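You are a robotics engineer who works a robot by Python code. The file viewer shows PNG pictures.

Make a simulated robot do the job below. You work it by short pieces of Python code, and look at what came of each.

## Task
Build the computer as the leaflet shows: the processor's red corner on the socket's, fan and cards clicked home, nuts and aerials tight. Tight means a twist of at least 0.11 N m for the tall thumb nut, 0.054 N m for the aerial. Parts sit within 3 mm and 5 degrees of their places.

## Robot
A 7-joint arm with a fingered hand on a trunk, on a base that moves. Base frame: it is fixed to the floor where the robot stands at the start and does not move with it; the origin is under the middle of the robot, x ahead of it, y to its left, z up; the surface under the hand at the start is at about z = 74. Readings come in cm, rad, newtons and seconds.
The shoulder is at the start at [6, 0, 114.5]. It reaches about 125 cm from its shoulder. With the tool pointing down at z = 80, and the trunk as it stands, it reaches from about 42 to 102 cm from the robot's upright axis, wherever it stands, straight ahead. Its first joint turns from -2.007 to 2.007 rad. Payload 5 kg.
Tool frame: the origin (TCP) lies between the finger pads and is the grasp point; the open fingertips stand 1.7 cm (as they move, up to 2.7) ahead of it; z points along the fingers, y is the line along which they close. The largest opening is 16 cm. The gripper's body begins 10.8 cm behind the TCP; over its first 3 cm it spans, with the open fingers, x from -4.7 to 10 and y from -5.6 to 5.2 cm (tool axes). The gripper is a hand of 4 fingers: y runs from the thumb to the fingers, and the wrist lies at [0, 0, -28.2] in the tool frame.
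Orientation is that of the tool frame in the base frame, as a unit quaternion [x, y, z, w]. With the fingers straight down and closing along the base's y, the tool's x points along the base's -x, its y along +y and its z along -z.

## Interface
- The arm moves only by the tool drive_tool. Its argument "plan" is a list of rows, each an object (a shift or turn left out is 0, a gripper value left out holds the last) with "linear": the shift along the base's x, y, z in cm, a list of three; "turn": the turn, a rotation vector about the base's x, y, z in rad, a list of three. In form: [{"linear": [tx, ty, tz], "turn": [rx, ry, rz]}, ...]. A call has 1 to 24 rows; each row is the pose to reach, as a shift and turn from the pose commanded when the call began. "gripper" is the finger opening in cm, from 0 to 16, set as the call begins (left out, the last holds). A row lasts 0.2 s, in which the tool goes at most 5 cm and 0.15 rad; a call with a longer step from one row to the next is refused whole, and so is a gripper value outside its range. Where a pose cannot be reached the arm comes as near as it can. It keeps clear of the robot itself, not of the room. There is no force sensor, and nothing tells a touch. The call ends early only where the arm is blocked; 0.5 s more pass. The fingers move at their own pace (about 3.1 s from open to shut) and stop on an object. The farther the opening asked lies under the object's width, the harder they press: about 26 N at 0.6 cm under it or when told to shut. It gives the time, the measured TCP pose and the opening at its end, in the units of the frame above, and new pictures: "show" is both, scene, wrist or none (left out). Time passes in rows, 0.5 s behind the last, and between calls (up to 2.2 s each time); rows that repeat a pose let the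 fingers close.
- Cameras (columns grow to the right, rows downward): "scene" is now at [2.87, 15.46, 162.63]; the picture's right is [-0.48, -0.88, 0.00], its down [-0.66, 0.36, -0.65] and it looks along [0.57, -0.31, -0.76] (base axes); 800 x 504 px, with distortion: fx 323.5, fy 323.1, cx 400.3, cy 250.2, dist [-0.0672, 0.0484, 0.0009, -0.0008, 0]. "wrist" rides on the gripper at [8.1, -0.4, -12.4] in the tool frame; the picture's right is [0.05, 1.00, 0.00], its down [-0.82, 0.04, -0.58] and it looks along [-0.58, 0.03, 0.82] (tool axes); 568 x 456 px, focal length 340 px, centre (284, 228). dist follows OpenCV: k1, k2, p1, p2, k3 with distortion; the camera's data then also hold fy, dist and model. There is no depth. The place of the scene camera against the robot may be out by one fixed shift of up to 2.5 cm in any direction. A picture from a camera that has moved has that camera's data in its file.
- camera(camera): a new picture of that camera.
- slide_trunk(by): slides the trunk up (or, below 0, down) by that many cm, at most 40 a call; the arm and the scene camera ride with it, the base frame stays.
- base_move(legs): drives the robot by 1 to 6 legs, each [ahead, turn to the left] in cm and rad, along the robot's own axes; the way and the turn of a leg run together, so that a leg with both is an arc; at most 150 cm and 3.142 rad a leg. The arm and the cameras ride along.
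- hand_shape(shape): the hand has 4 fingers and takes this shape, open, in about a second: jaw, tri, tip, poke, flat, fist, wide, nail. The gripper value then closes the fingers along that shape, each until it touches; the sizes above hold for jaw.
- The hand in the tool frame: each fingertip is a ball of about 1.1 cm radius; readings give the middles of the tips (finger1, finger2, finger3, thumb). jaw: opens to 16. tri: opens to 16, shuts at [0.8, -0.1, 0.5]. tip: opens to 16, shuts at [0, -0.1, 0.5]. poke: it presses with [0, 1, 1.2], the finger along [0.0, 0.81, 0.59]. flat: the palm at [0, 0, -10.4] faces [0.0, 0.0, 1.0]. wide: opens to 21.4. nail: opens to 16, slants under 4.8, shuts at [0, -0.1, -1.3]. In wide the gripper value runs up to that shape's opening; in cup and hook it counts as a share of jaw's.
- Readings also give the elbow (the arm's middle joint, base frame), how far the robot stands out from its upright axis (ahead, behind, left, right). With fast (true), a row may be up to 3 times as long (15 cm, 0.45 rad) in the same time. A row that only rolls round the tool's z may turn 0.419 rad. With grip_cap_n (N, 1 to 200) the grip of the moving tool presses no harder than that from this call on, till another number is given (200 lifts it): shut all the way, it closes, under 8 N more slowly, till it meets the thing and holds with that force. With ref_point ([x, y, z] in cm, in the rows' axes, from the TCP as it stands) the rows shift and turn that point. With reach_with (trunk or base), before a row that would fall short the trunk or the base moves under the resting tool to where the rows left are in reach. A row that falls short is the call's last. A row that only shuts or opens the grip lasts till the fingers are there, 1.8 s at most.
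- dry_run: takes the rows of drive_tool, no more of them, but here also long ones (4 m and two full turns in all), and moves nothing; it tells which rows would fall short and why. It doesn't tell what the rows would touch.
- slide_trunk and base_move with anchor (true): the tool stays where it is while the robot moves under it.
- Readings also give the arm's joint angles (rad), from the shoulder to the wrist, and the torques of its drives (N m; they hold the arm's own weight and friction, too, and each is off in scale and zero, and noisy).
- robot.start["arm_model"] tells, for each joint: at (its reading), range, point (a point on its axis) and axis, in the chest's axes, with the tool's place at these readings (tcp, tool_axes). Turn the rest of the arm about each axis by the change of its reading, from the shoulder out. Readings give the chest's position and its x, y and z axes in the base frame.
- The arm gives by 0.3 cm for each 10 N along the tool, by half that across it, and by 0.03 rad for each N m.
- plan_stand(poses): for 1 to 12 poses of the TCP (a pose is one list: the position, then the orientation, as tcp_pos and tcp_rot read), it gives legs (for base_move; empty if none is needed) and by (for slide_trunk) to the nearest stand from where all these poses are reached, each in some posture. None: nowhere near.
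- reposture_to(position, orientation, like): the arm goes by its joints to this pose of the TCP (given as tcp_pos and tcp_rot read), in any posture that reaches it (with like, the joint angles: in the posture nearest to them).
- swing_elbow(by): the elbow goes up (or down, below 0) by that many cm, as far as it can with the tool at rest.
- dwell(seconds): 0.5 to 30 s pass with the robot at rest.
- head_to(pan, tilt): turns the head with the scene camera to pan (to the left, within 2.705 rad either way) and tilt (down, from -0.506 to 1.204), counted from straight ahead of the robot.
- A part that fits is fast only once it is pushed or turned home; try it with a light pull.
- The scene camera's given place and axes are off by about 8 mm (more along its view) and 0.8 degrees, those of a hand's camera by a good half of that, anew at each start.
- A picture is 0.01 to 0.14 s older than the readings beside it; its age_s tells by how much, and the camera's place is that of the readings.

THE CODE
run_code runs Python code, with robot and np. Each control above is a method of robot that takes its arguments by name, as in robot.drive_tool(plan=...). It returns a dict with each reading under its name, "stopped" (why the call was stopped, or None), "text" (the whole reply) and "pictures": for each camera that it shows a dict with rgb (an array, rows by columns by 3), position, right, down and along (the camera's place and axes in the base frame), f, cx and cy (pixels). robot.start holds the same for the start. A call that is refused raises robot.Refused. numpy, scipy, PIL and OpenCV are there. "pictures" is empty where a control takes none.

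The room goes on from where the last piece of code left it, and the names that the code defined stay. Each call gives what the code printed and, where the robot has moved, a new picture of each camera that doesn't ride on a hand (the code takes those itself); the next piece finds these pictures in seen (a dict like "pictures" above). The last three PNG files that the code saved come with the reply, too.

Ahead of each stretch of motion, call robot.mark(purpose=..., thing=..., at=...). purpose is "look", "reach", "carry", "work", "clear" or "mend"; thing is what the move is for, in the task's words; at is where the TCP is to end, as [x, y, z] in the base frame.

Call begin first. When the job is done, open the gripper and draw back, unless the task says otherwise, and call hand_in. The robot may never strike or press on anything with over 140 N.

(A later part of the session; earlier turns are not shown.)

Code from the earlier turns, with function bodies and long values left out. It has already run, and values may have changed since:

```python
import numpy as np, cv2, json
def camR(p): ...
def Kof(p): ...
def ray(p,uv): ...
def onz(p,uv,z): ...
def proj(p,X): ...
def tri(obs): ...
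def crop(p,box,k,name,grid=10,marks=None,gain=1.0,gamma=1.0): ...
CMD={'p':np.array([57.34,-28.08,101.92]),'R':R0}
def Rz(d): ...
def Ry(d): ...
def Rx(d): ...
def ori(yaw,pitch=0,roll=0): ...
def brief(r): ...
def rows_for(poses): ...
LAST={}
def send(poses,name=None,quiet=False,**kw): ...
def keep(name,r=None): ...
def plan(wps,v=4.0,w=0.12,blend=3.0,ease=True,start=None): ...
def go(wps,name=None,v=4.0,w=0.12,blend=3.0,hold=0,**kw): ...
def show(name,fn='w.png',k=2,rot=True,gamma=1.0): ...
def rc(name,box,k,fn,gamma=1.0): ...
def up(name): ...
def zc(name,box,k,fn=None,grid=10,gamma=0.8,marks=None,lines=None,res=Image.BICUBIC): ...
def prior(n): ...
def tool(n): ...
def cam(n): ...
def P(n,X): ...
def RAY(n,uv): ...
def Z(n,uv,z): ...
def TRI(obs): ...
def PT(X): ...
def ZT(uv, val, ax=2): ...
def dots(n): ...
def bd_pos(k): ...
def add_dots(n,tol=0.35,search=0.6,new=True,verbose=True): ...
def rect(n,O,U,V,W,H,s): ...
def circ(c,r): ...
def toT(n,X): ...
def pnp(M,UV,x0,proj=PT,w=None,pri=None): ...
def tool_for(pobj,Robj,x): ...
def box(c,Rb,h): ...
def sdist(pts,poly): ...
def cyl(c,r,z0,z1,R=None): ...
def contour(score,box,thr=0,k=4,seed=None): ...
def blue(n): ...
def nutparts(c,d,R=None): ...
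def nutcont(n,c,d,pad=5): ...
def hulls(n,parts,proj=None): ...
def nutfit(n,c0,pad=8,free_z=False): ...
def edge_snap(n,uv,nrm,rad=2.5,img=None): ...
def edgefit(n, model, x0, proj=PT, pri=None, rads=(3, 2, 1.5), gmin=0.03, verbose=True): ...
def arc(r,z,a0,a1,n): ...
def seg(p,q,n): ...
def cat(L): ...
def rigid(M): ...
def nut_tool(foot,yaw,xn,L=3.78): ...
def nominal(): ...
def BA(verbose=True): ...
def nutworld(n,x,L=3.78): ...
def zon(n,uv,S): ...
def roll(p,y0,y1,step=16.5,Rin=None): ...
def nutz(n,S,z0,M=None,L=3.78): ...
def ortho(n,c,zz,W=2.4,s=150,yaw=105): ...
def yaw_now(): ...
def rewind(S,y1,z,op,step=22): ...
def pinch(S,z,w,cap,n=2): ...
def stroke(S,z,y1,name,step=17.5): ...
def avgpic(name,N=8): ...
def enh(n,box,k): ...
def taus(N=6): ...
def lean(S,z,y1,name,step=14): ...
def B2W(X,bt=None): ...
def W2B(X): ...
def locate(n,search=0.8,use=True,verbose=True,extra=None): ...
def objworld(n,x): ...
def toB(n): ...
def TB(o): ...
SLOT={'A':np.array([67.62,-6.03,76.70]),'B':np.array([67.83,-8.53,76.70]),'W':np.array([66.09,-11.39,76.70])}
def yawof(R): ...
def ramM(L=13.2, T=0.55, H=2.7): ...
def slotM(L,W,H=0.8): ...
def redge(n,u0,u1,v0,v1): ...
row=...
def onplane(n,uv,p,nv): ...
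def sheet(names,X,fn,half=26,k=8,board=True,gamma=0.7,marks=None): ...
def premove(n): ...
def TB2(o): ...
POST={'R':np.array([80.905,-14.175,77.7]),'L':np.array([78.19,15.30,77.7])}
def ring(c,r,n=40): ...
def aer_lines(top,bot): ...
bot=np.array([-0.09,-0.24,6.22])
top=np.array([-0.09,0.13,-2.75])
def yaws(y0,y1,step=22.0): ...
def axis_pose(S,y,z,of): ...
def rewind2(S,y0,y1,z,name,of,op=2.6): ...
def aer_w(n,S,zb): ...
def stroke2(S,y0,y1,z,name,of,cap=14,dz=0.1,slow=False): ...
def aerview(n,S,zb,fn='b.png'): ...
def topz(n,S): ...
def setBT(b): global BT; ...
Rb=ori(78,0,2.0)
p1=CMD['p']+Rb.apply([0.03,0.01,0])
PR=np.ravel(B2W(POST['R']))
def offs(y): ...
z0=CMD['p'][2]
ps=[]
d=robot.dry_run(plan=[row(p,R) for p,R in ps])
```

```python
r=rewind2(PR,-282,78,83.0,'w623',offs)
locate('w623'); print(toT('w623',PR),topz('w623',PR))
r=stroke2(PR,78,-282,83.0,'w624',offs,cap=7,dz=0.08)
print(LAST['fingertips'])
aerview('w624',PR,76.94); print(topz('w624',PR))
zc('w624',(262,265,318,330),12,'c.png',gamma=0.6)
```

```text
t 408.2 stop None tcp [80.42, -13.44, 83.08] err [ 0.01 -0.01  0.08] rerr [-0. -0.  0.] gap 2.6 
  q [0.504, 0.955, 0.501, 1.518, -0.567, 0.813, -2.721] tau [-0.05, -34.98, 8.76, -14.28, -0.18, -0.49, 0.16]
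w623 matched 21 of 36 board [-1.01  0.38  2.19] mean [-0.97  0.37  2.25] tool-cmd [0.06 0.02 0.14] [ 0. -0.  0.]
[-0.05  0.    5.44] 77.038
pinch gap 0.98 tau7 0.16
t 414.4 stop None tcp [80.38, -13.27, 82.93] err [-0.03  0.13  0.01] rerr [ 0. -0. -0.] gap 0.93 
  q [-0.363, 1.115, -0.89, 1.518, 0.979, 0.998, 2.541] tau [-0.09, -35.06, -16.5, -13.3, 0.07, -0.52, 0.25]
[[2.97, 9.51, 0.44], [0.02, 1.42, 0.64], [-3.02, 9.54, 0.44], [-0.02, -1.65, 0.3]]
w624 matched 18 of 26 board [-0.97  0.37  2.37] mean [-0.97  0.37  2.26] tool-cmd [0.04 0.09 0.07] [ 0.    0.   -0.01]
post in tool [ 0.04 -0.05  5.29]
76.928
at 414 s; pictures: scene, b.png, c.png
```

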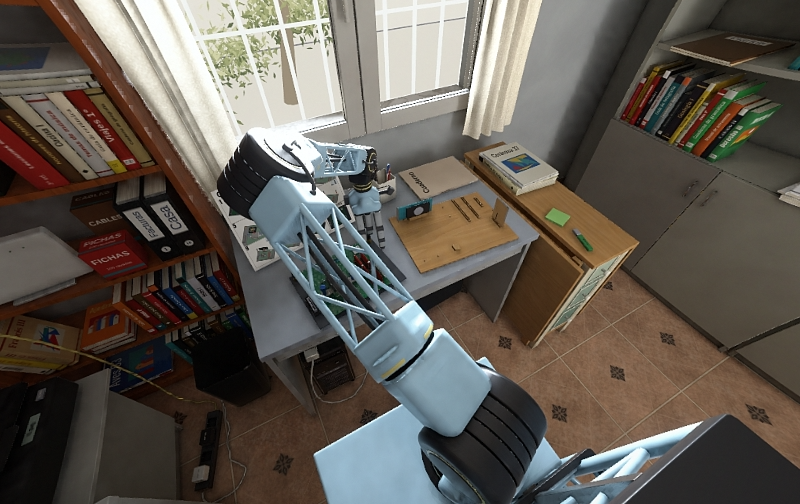

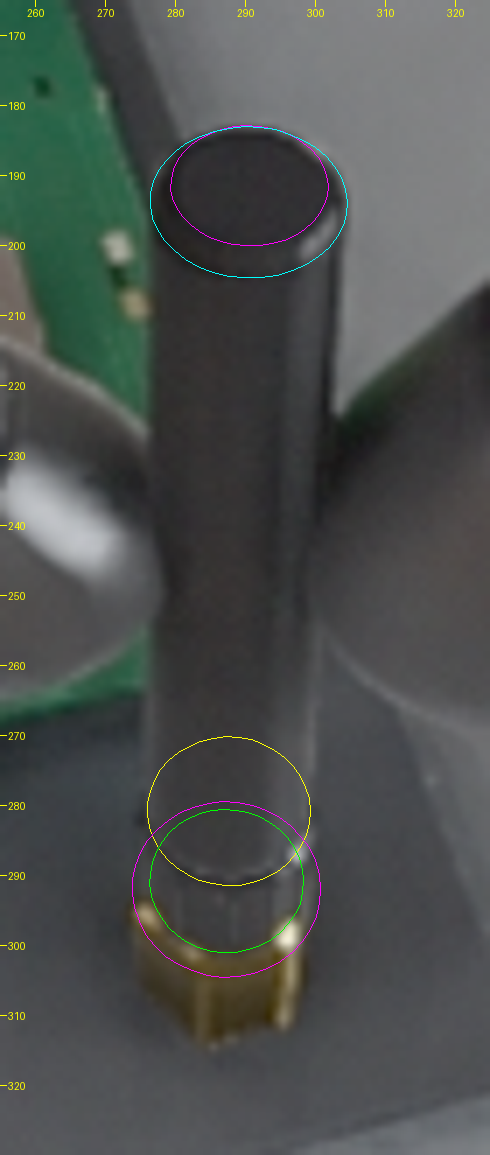

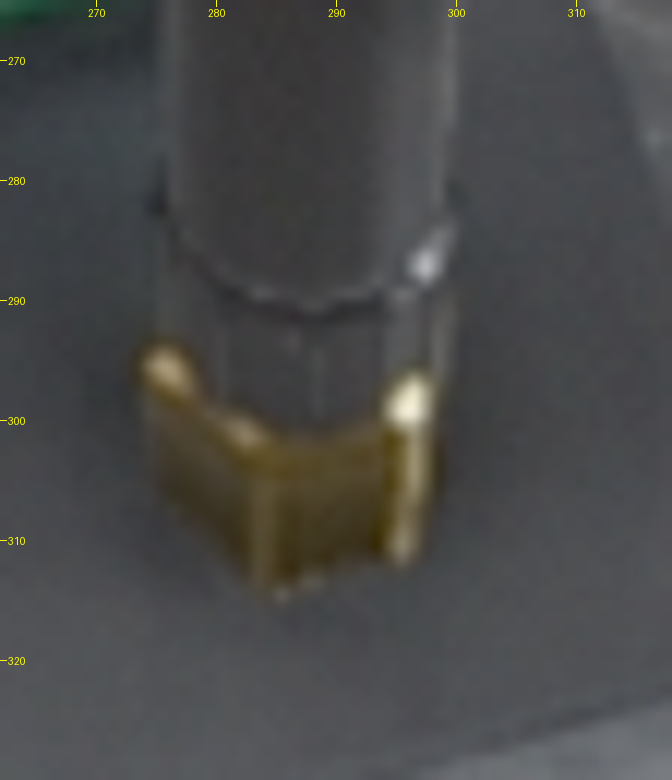

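```python
r=rewind2(PR,-282,-40,82.9,'w625',offs)
locate('w625'); PR=np.ravel(B2W(POST['R'])); e=toT('w625',PR); print(e,topz('w625',PR))
zc('w625',(255,160,325,330),7,'a.png',gamma=0.6,lines=aer_w('w625',PR,76.92))
p1=CMD['p']+CMD['R'].apply([e[0]*0.8,e[1]*0.8,0])
r=send([(p1,ori(-40))]*4,'w626',gripper=0.0,grip_cap_n=22)
r=send([(p1,ori(y)) for y in (-45,-54,-62,-68,-72,-75)],'w627')
locate('w627'); print(toT('w627',PR),LAST['fingertips'],topz('w627',PR))
zc('w626',(262,265,318,330),12,'b.png',gamma=0.6)
zc('w627',(262,265,318,330),12,'c.png',gamma=0.6)
```

```text
t 418.6 stop None tcp [80.6, -13.44, 83.1] err [ 0.19 -0.02  0.2 ] rerr [-0.01 -0.    0.01] gap 2.69 
  q [0.188, 0.89, 0.016, 1.518, -0.023, 0.73, -1.04] tau [0.12, -35.1, -0.41, -15.99, -0.15, -0.52, 0.16]
w625 matched 4 of 7 board [-0.92  0.31  2.26] mean [-0.97  0.37  2.26] tool-cmd [0.1  0.06 0.15] [-0.   -0.    0.01]
[ 0.03 -0.    5.35] 76.826
t 420.9 stop None tcp [80.46, -13.42, 82.86] err [ 0.07 -0.01 -0.04] rerr [-0. -0. -0.] gap 0.98 
  q [0.188, 0.894, 0.016, 1.518, -0.019, 0.728, -1.035] tau [0.2, -35.4, 0.26, -15.83, -0.18, -0.55, 0.12]
t 422.5 stop None tcp [80.45, -13.42, 82.86] err [ 0.06 -0.01 -0.04] rerr [0.01 0.   0.  ] gap 1.0 
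  q [0.089, 0.897, -0.14, 1.517, 0.171, 0.742, -0.567] tau [0.01, -36.93, -1.97, -16.32, -0.06, -0.62, 0.35]
w627 matched 6 of 7 board [-1.    0.35  2.14] mean [-0.97  0.37  2.26] tool-cmd [0.11 0.05 0.01] [0.01 0.   0.01]
[-0.04 -0.02  5.21] [[3.01, 9.46, 0.39], [-0.02, 1.34, 0.52], [-3.02, 9.35, 0.48], [0.05, -1.52, 0.29]] 76.883
at 422 s; pictures: scene, a.png, b.png, c.png
```

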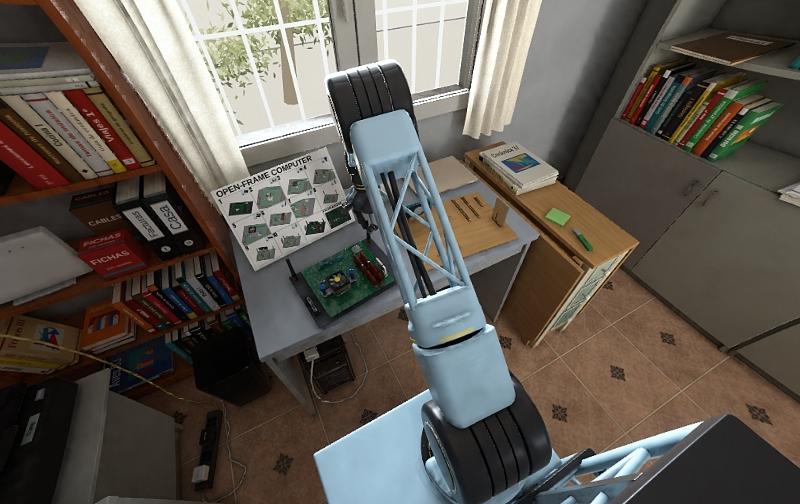

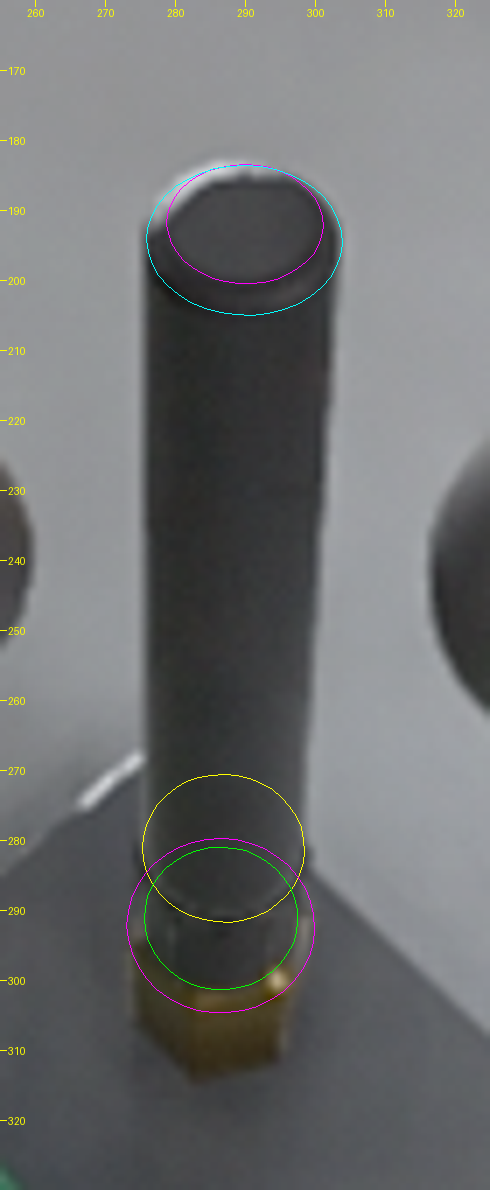

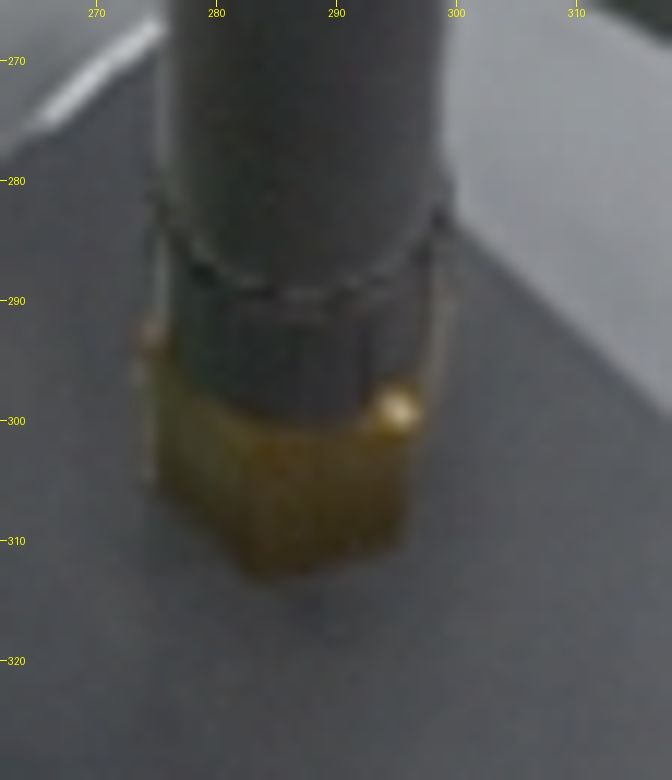

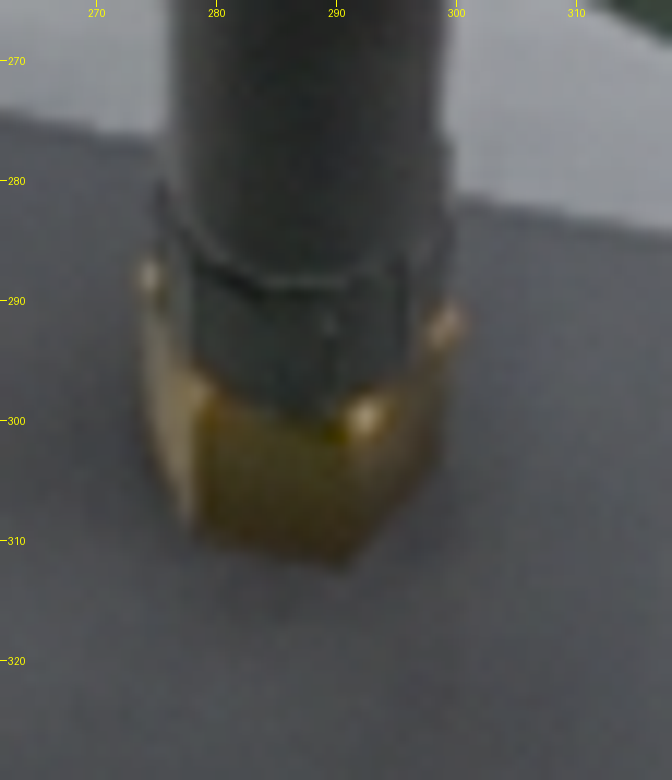

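```python
print(robot.dwell(seconds=0.5)['joint torques'])
zc('w46',(185,0,395,100),6,'a.png',gamma=0.7)
zc('w615',(20,335,195,425),7,'b.png',gamma=0.7)
zc('w618',(195,95,255,195),9,'c.png',gamma=0.7)
```

```text
[-0.33, -36.03, -1.7, -15.42, -0.03, 0.03, 0.34]
at 423 s; pictures: scene, a.png, b.png, c.png
```

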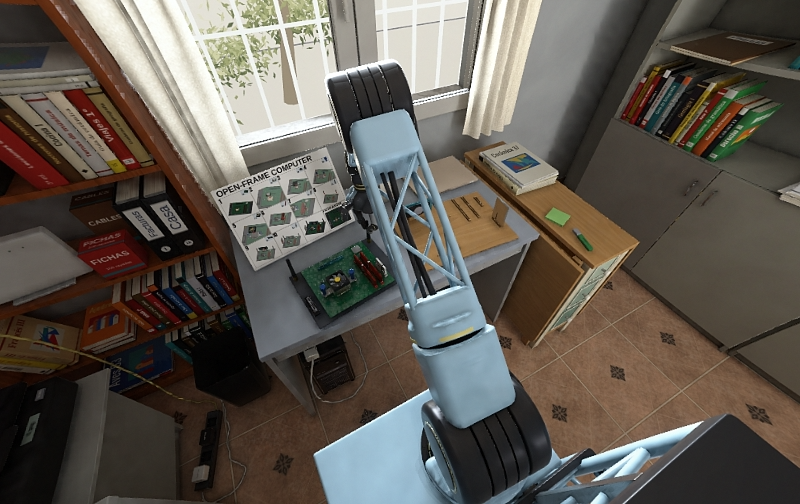

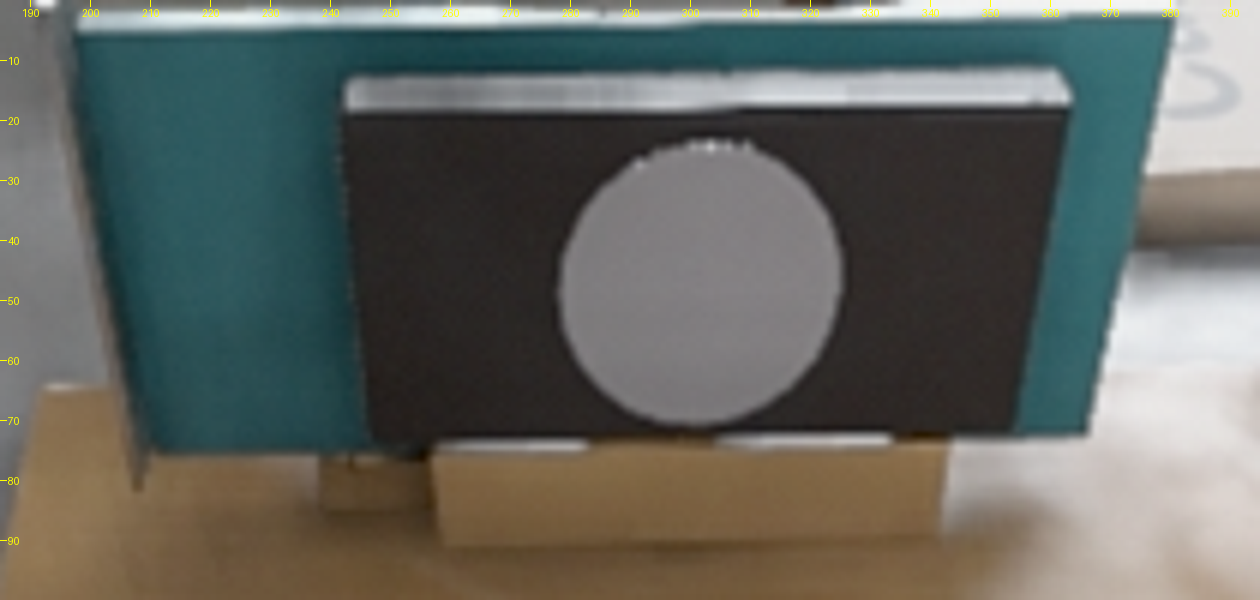

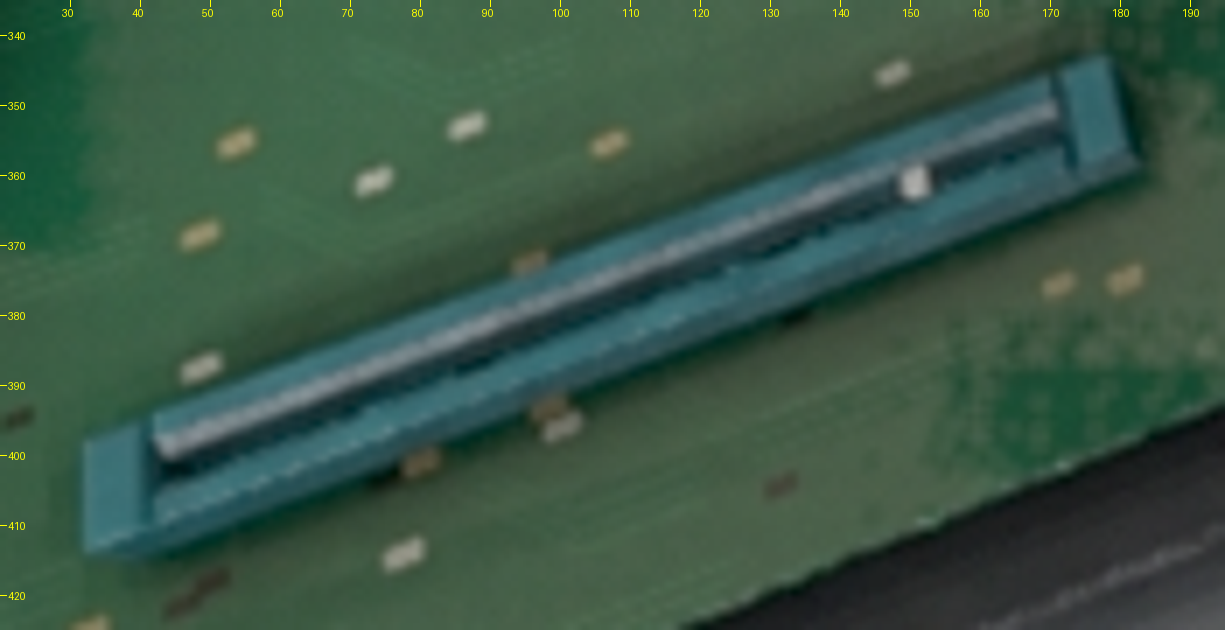

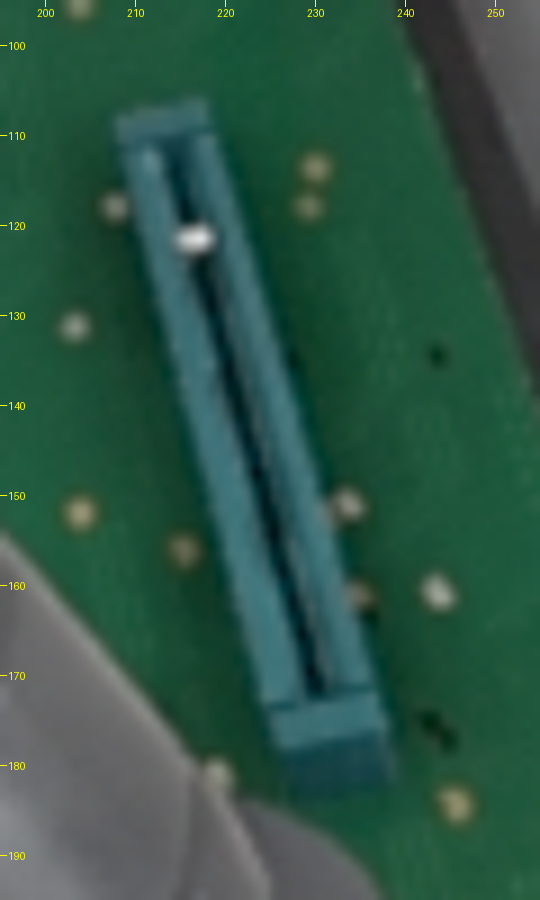

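```python
zc('w0',(280,135,415,205),9,'a.png',gamma=0.7)
zc('w80',(115,0,215,110),9,'b.png',gamma=0.7)
zc('w616',(0,290,220,456),5,'c.png',gamma=0.7)
```

```text
at 423 s; pictures: a.png, b.png, c.png
```

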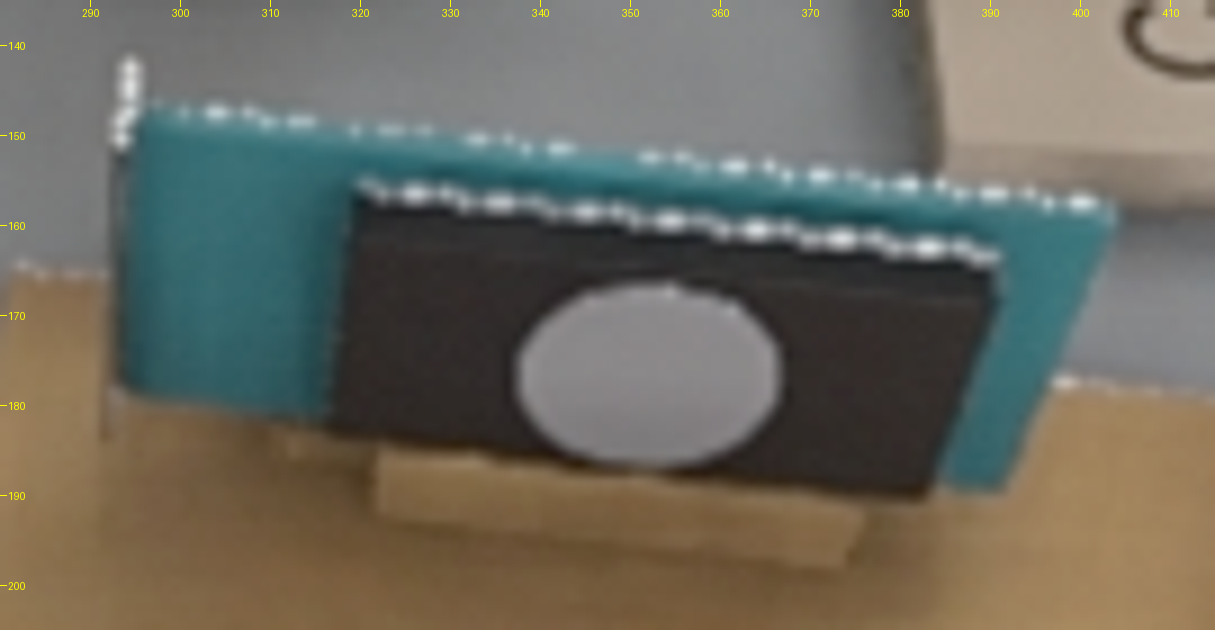

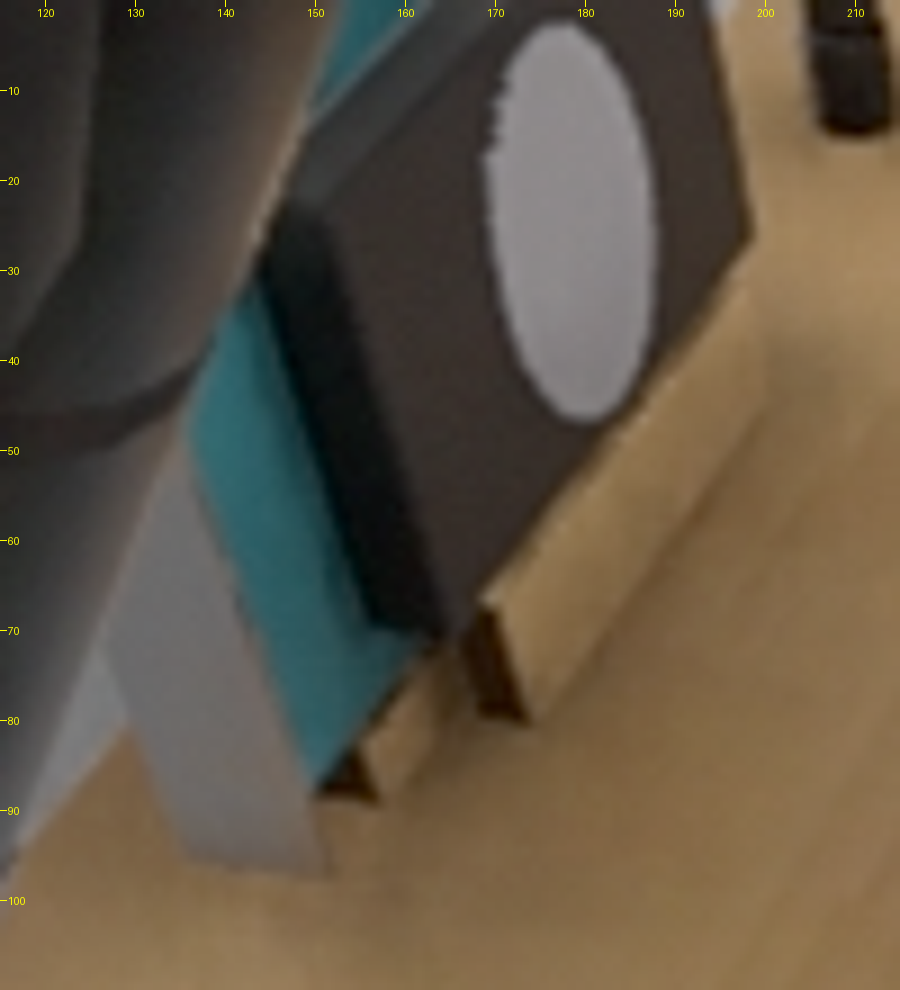

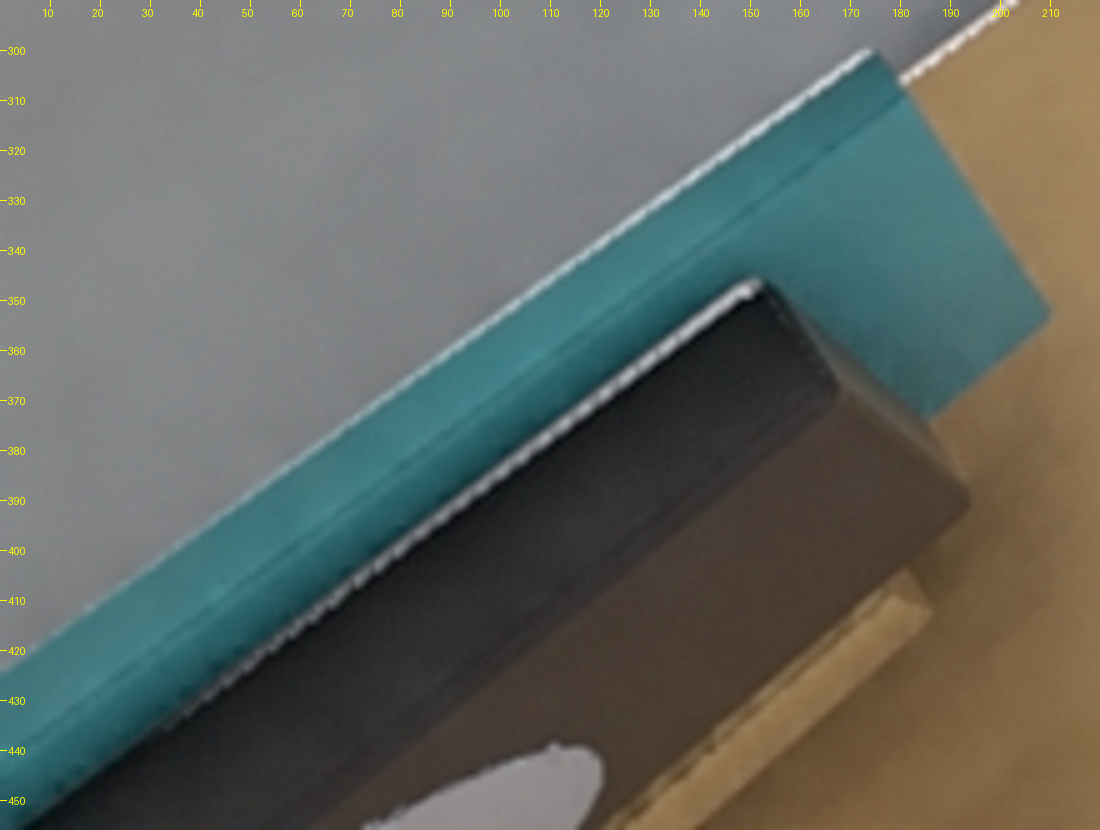

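```python
def T(nm,o):
    X,e=TRI(o); print(nm,X,e); return X
G={}
G['pTRf']=T('pcb top -y front',{'w616':(181,309),'w98':(264,107),'w46':(380.5,3),'w0':(403.8,159.5)})
G['pTRb']=T('pcb top -y back',{'w616':(174.5,299.5),'w98':(268.5,103.5)})
G['pBRf']=T('pcb bot -y front',{'w616':(210,352.5),'w98':(265,183),'w46':(366.3,72.5),'w0':(391.5,189.7)})
G['pBLf']=T('pcb bot +y front',{'w46':(209.5,75.7),'w0':(293.5,178.7),'w80':(149.7,87.7)})
G['pTLf']=T('pcb top +y front',{'w46':(197.7,5.3),'w0':(295,148.5)})
G['cTRf']=T('cool top -y front',{'w616':(167.5,368),'w46':(363.5,17.5),'w0':(390.8,168.3)})
G['cTLf']=T('cool top +y front',{'w46':(242.3,18.7),'w0':(318.7,161.7),'w80':(150.7,23)})
G['cBRf']=T('cool bot -y front',{'w616':(194,390.5),'w46':(354,72.3),'w0':(383.3,190.7),'w80':(198.7,26.5)})
G['cBLf']=T('cool bot +y front',{'w46':(246.3,74.5),'w0':(316.5,183.3),'w80':(164.3,71)})
G['hBL']=T('holder bot +y front',{'w46':(238.2,85.3),'w80':(157.2,89.3)})
G['brB']=T('bracket bot front',{'w46':(208,82),'w0':(291.5,184),'w80':(151.5,97.5)})
print('bracket top',Z('w0',(293.5,151),82.2),Z('w0',(294.5,141.5),82.2), Z('w80',(136,95.5),74.9))
Q=np.array([np.ravel(W2B(Z('w615',uv,76.7))) for uv in [(32,398),(32,414),(178.5,342.7),(181.7,356.7)]]); print(Q,Q.mean(0),np.linalg.norm(Q[0]-Q[2]),np.linalg.norm(Q[1]-Q[3]),np.linalg.norm(Q[0]-Q[1]),np.degrees(np.arctan2(*(Q[2:].mean(0)-Q[:2].mean(0))[[1,0]])))
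Q2=np.array([np.ravel(W2B(Z('w618',uv,76.7))) for uv in [(225.7,178.3),(238.2,176),(207.6,108),(218,105.7)]]); print(Q2,Q2.mean(0))
print(np.ravel(W2B(Z('w615',(150.7,361),76.55))))
```

```text
pcb top -y front [ 83.87 -42.73  81.64] [3.21 2.89 1.09 0.12]
pcb top -y back [ 84.29 -42.79  81.71] [2.82 1.85]
pcb bot -y front [ 83.73 -42.69  75.61] [0.47 0.57 0.7  0.34]
pcb bot +y front [ 83.92 -27.89  76.47] [2.67 1.31 0.95]
pcb top +y front [ 85.19 -27.87  81.56] [0.25 0.15]
cool top -y front [ 82.65 -41.06  81.07] [0.71 0.65 0.55]
cool top +y front [ 83.48 -31.29  81.05] [1.37 0.98 0.72]
cool bot -y front [ 82.72 -41.11  76.35] [1.78 0.74 0.23 0.27]
cool bot +y front [ 83.61 -31.29  76.32] [0.43 0.1  0.38]
holder bot +y front [ 84.58 -30.39  74.68] [0.4  0.39]
bracket bot front [ 83.85 -27.61  75.65] [0.5  0.37 0.34]
bracket top [ 83.97 -27.67  82.2 ] [ 85.88 -27.73  82.2 ] [ 86.24 -28.76  74.9 ]
[[77.83 -2.5  76.7 ]
 [78.85 -2.4  76.7 ]
 [76.97  7.31 76.7 ]
 [78.03  7.41 76.7 ]] [77.92  2.45 76.7 ] 9.849485195946555 9.840652378418909 1.0229486317713699 94.89282137849973
[[77.82 -2.5  76.7 ]
 [78.86 -2.47 76.7 ]
 [76.96  7.3  76.7 ]
 [77.99  7.43 76.7 ]] [77.91  2.44 76.7 ]
[77.64  5.22 76.55]
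at 423 s; pictures: none, as the robot has not moved
```

```python
SLOT['G']=np.array([77.915,2.445,76.7])
p0=CMD['p'].copy(); Rc=CMD['R']
robot.mark(purpose='clear',thing='second aerial',at=[p0[0],p0[1]-0.5,89.5])
r=send([(p0,Rc),(p0+[0,0,0.3],Rc),(p0+[0,0,2.5],ori(-77)),(p0+[0,0,5.2],ori(-80)),(p0+[0,-0.5,6.6],ori(-82))],'w628',gripper=3.0,grip_cap_n=200)
show('w628','a.png',gamma=0.7)
g=np.array([84.05,-35.3,80.35]); Rg=ori(-94.9)
robot.mark(purpose='reach',thing='graphics card',at=list(g))
r=robot.hand_shape(shape='jaw')
ps=plan([(g+[-0.3,3,8.0],ori(-93)),(g+[0,0,5.0],Rg),(g+[0,0,1.5],Rg)],v=2.6,w=0.1,blend=2.0)
ps+=[(g+[0,0,0.5],Rg),(g,Rg)]
for p,R in ps: print(np.round(p,1),round(yawof(R)),end=' ')
r=send(ps,'w629',gripper=4.0)
print(LAST['fingertips'])
show('w629','b.png',gamma=0.7)
```

```text
t 425.5 stop None tcp [80.44, -13.82, 89.45] err [ 0.05  0.09 -0.05] rerr [-0.   -0.    0.01] gap 3.21 
  q [0.065, 0.813, -0.182, 1.517, 0.18, 0.826, -0.457] tau [0.31, -34.42, -3.82, -17.01, -0.26, -0.59, 0.12]
[ 80.5 -14.7  89.4] -82 [ 80.9 -17.   89.3] -84 [ 81.4 -19.5  89.2] -85 [ 81.9 -21.9  89. ] -87 [ 82.3 -24.4  88.8] -88 [ 82.8 -26.9  88.7] -90 [ 83.2 -29.4  88.5] -91 [ 83.6 -31.8  88.1] -93 [ 83.9 -33.8  86.9] -94 [ 84.  -35.   84.9] -95 [ 84.  -35.3  82.7] -95 [ 84.  -35.3  81.8] -95 [ 84.  -35.3  80.8] -95 [ 84.  -35.3  80.4] -95 t 429.7 stop None tcp [84.11, -35.22, 80.39] err [0.06 0.08 0.04] rerr [0. 0. 0.] gap 3.9 
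  q [0.311, 1.112, -0.22, 1.122, 0.246, 0.934, -0.475] tau [0.33, -40.2, -4.27, -17.34, -0.23, -0.65, 0.11]
[[2.97, 2.96, 0.57], [-0.08, 3.0, 0.59], [-3.01, 3.08, 0.62], [-0.03, -3.29, 0.44]]
at 430 s; pictures: scene, a.png, b.png
```

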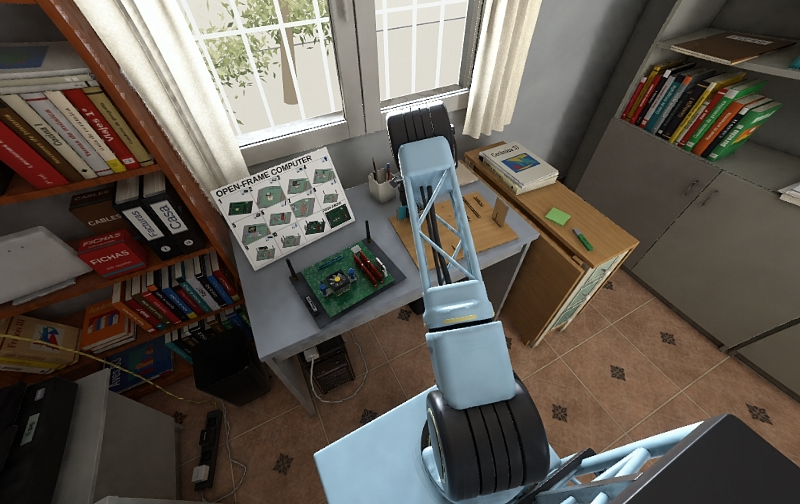

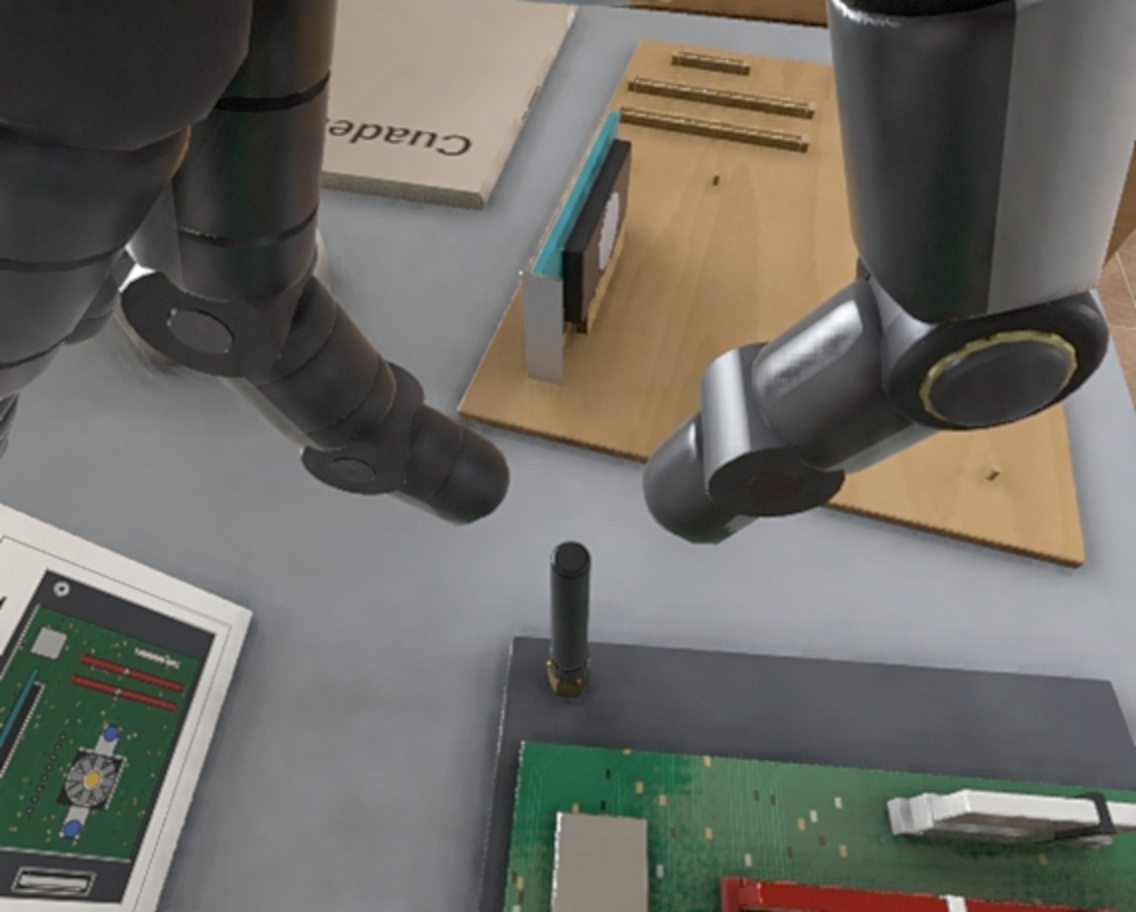

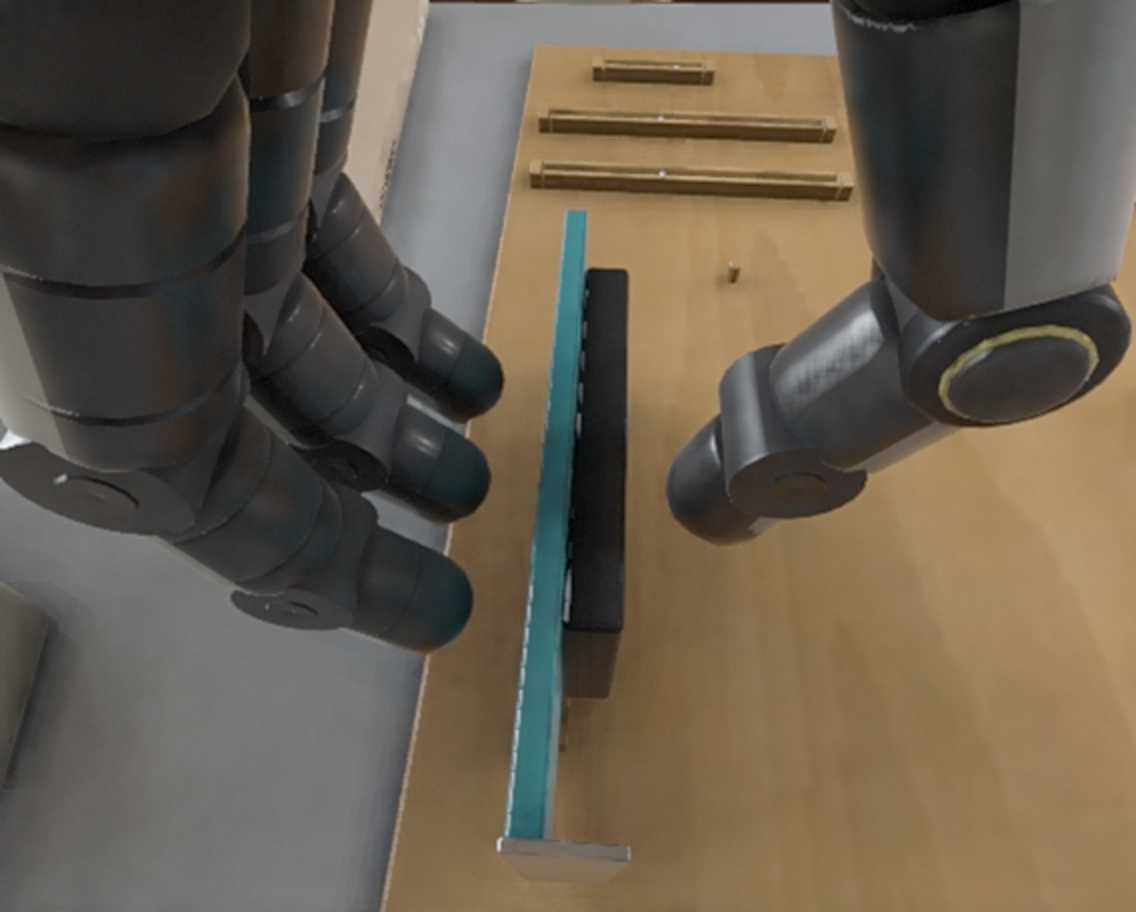

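```python
zc('w629',(235,300,335,450),8,'a.png',gamma=0.6)
zc('w629',(265,95,335,155),12,'b.png',gamma=0.6)
zc('w628',(250,45,330,200),7,'c.png',gamma=0.6)
```

```text
at 430 s; pictures: a.png, b.png, c.png
```

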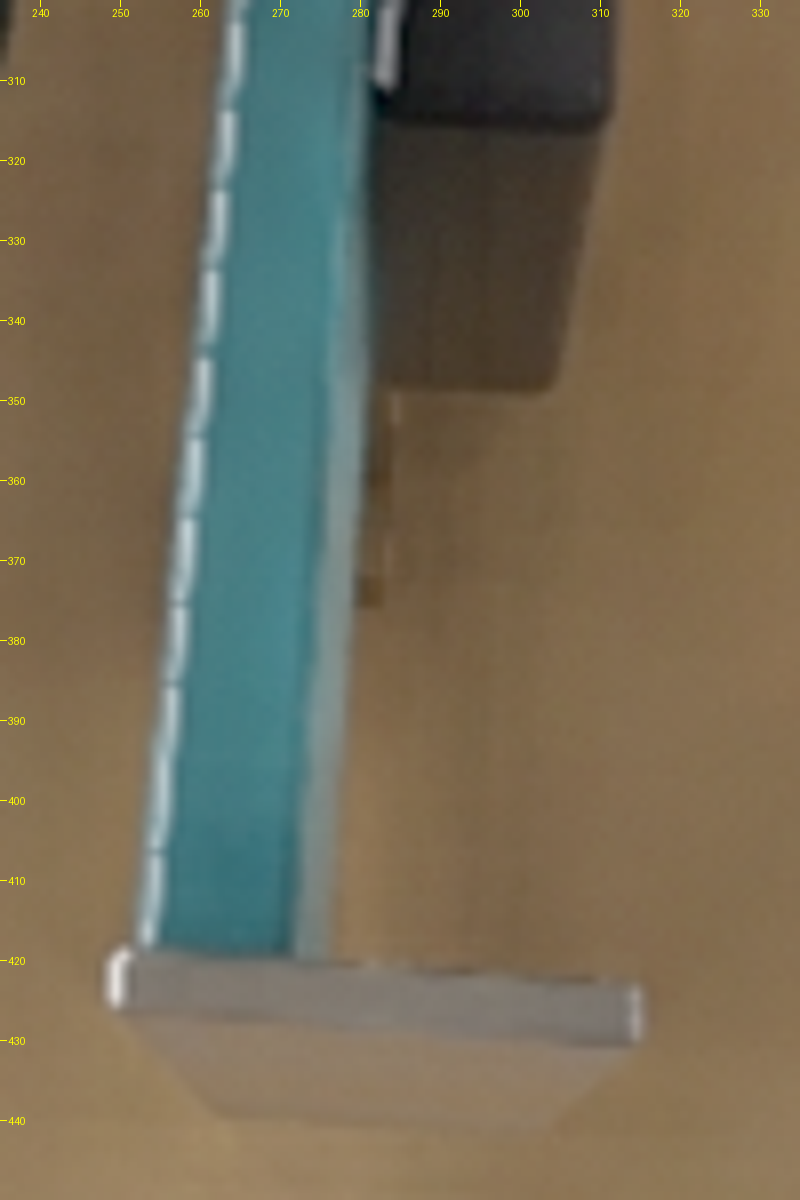

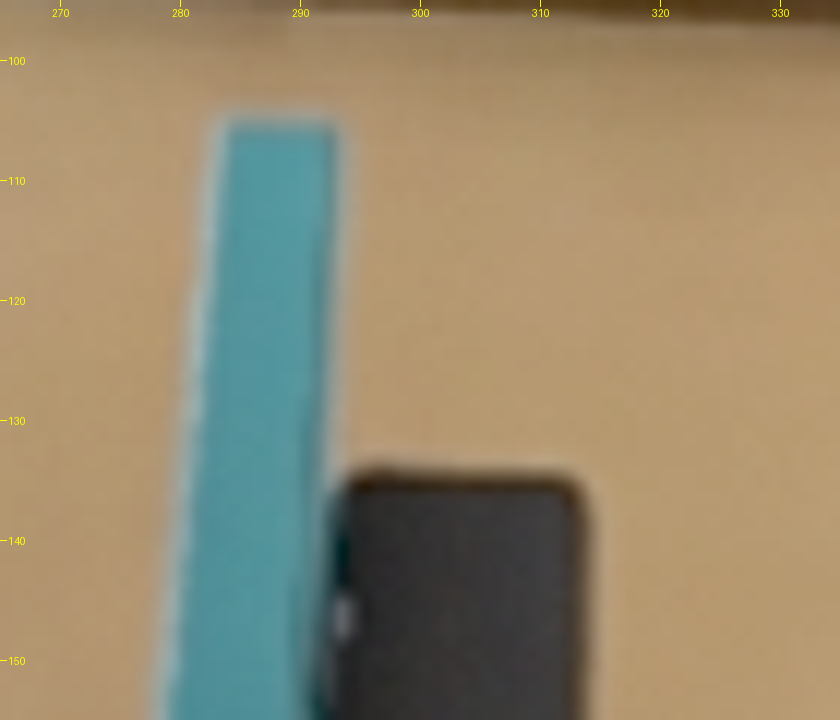

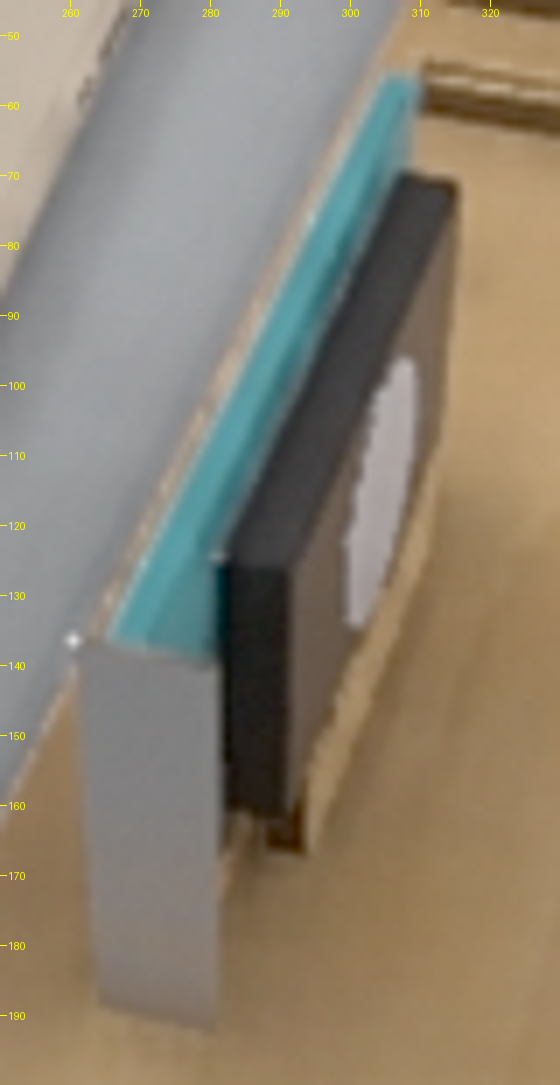

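```python
T('br top front',{'w629':(315.3,430.7),'w628':(281.5,140)})
T('br top back',{'w629':(248.7,426),'w628':(260.3,137)})
T('br bot front',{'w629':(303.5,441.3),'w628':(280.8,192.3),'w46':(208,82)})
T('br bot back',{'w629':(262,439),'w628':(264,188.5)})
T('pcb far top',{'w629':(288,104.8),'w628':(307.3,55.7)})
UG=[(282.8,104.7),(293.3,105),(251.7,418.3),(271.3,419.5),(248.7,426),(315.3,430.7),(262,439),(303.5,441.3),(314.3,134.5),(311.5,316.3),(304.5,349.2)]
ZG=[81.65,81.65,81.65,81.65,82.1,82.1,75.6,75.6,81.06,81.06,76.33]
XG=np.array([Z('w629',u,z) for u,z in zip(UG,ZG)]); print(XG); print(toT('w629',XG))
hc=Z('w629',(283,372),75.45); print('holder top corner',hc,toT('w629',hc), Z('w629',(282.5,376),74.67))
```

```text
br top front [ 83.66 -27.48  82.62] [0.24 0.08]
br top back [ 85.49 -27.62  82.49] [2.61 0.8 ]
br bot front [ 83.69 -27.58  75.74] [2.94 0.88 1.  ]
br bot back [ 85.45 -27.61  75.85] [1.94 0.8 ]
pcb far top [ 83.9  -42.2   81.97] [0.3  0.15]
[[ 84.17 -42.64  81.65]
 [ 83.61 -42.61  81.65]
 [ 85.41 -27.89  81.65]
 [ 84.84 -27.85  81.65]
 [ 85.45 -27.67  82.1 ]
 [ 83.61 -27.51  82.1 ]
 [ 85.39 -27.64  75.6 ]
 [ 83.59 -27.51  75.6 ]
 [ 82.56 -40.92  81.06]
 [ 83.39 -31.13  81.06]
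 [ 83.37 -31.21  76.33]]
[[-7.42  0.71 -1.29]
 [-7.44  0.14 -1.29]
 [ 7.38  0.7  -1.27]
 [ 7.37  0.12 -1.27]
 [ 7.61  0.72 -1.72]
 [ 7.61 -1.12 -1.72]
 [ 7.61  0.66  4.78]
 [ 7.59 -1.14  4.78]
 [-5.85 -1.05 -0.69]
 [ 3.98 -1.04 -0.68]
 [ 3.89 -1.05  4.05]]
holder top corner [ 84.41 -30.39  75.45] [ 4.79 -0.08  4.93] [ 84.43 -30.36  74.67]
at 430 s; pictures: none, as the robot has not moved
```

```python
MG=toT('w629',XG)-np.array([-0.1,0.42,4.93])   # origin: top centre of the slot, when seated
g2=g+Rg.apply([-0.05,-0.17,0])
r=send([(g2,Rg)]*4,'w630',gripper=0.7,grip_cap_n=200)
print(LAST['fingertips'])
show('w630','a.png',gamma=0.7)
zc('w630',(235,300,335,450),8,'b.png',gamma=0.6)
zc('w630',(255,95,335,155),10,'c.png',gamma=0.6)
```

```text
t 431.0 stop None tcp [83.83, -35.15, 80.38] err [-0.05  0.19  0.03] rerr [0. 0. 0.] gap 1.48 
  q [0.312, 1.108, -0.22, 1.131, 0.246, 0.927, -0.476] tau [0.93, -40.63, -4.85, -17.39, -0.27, -0.35, 0.14]
[[2.92, 1.71, 0.55], [0.0, 1.65, 0.61], [-3.05, 1.7, 0.61], [0.02, -1.89, 0.29]]
at 431 s; pictures: scene, a.png, b.png, c.png
```

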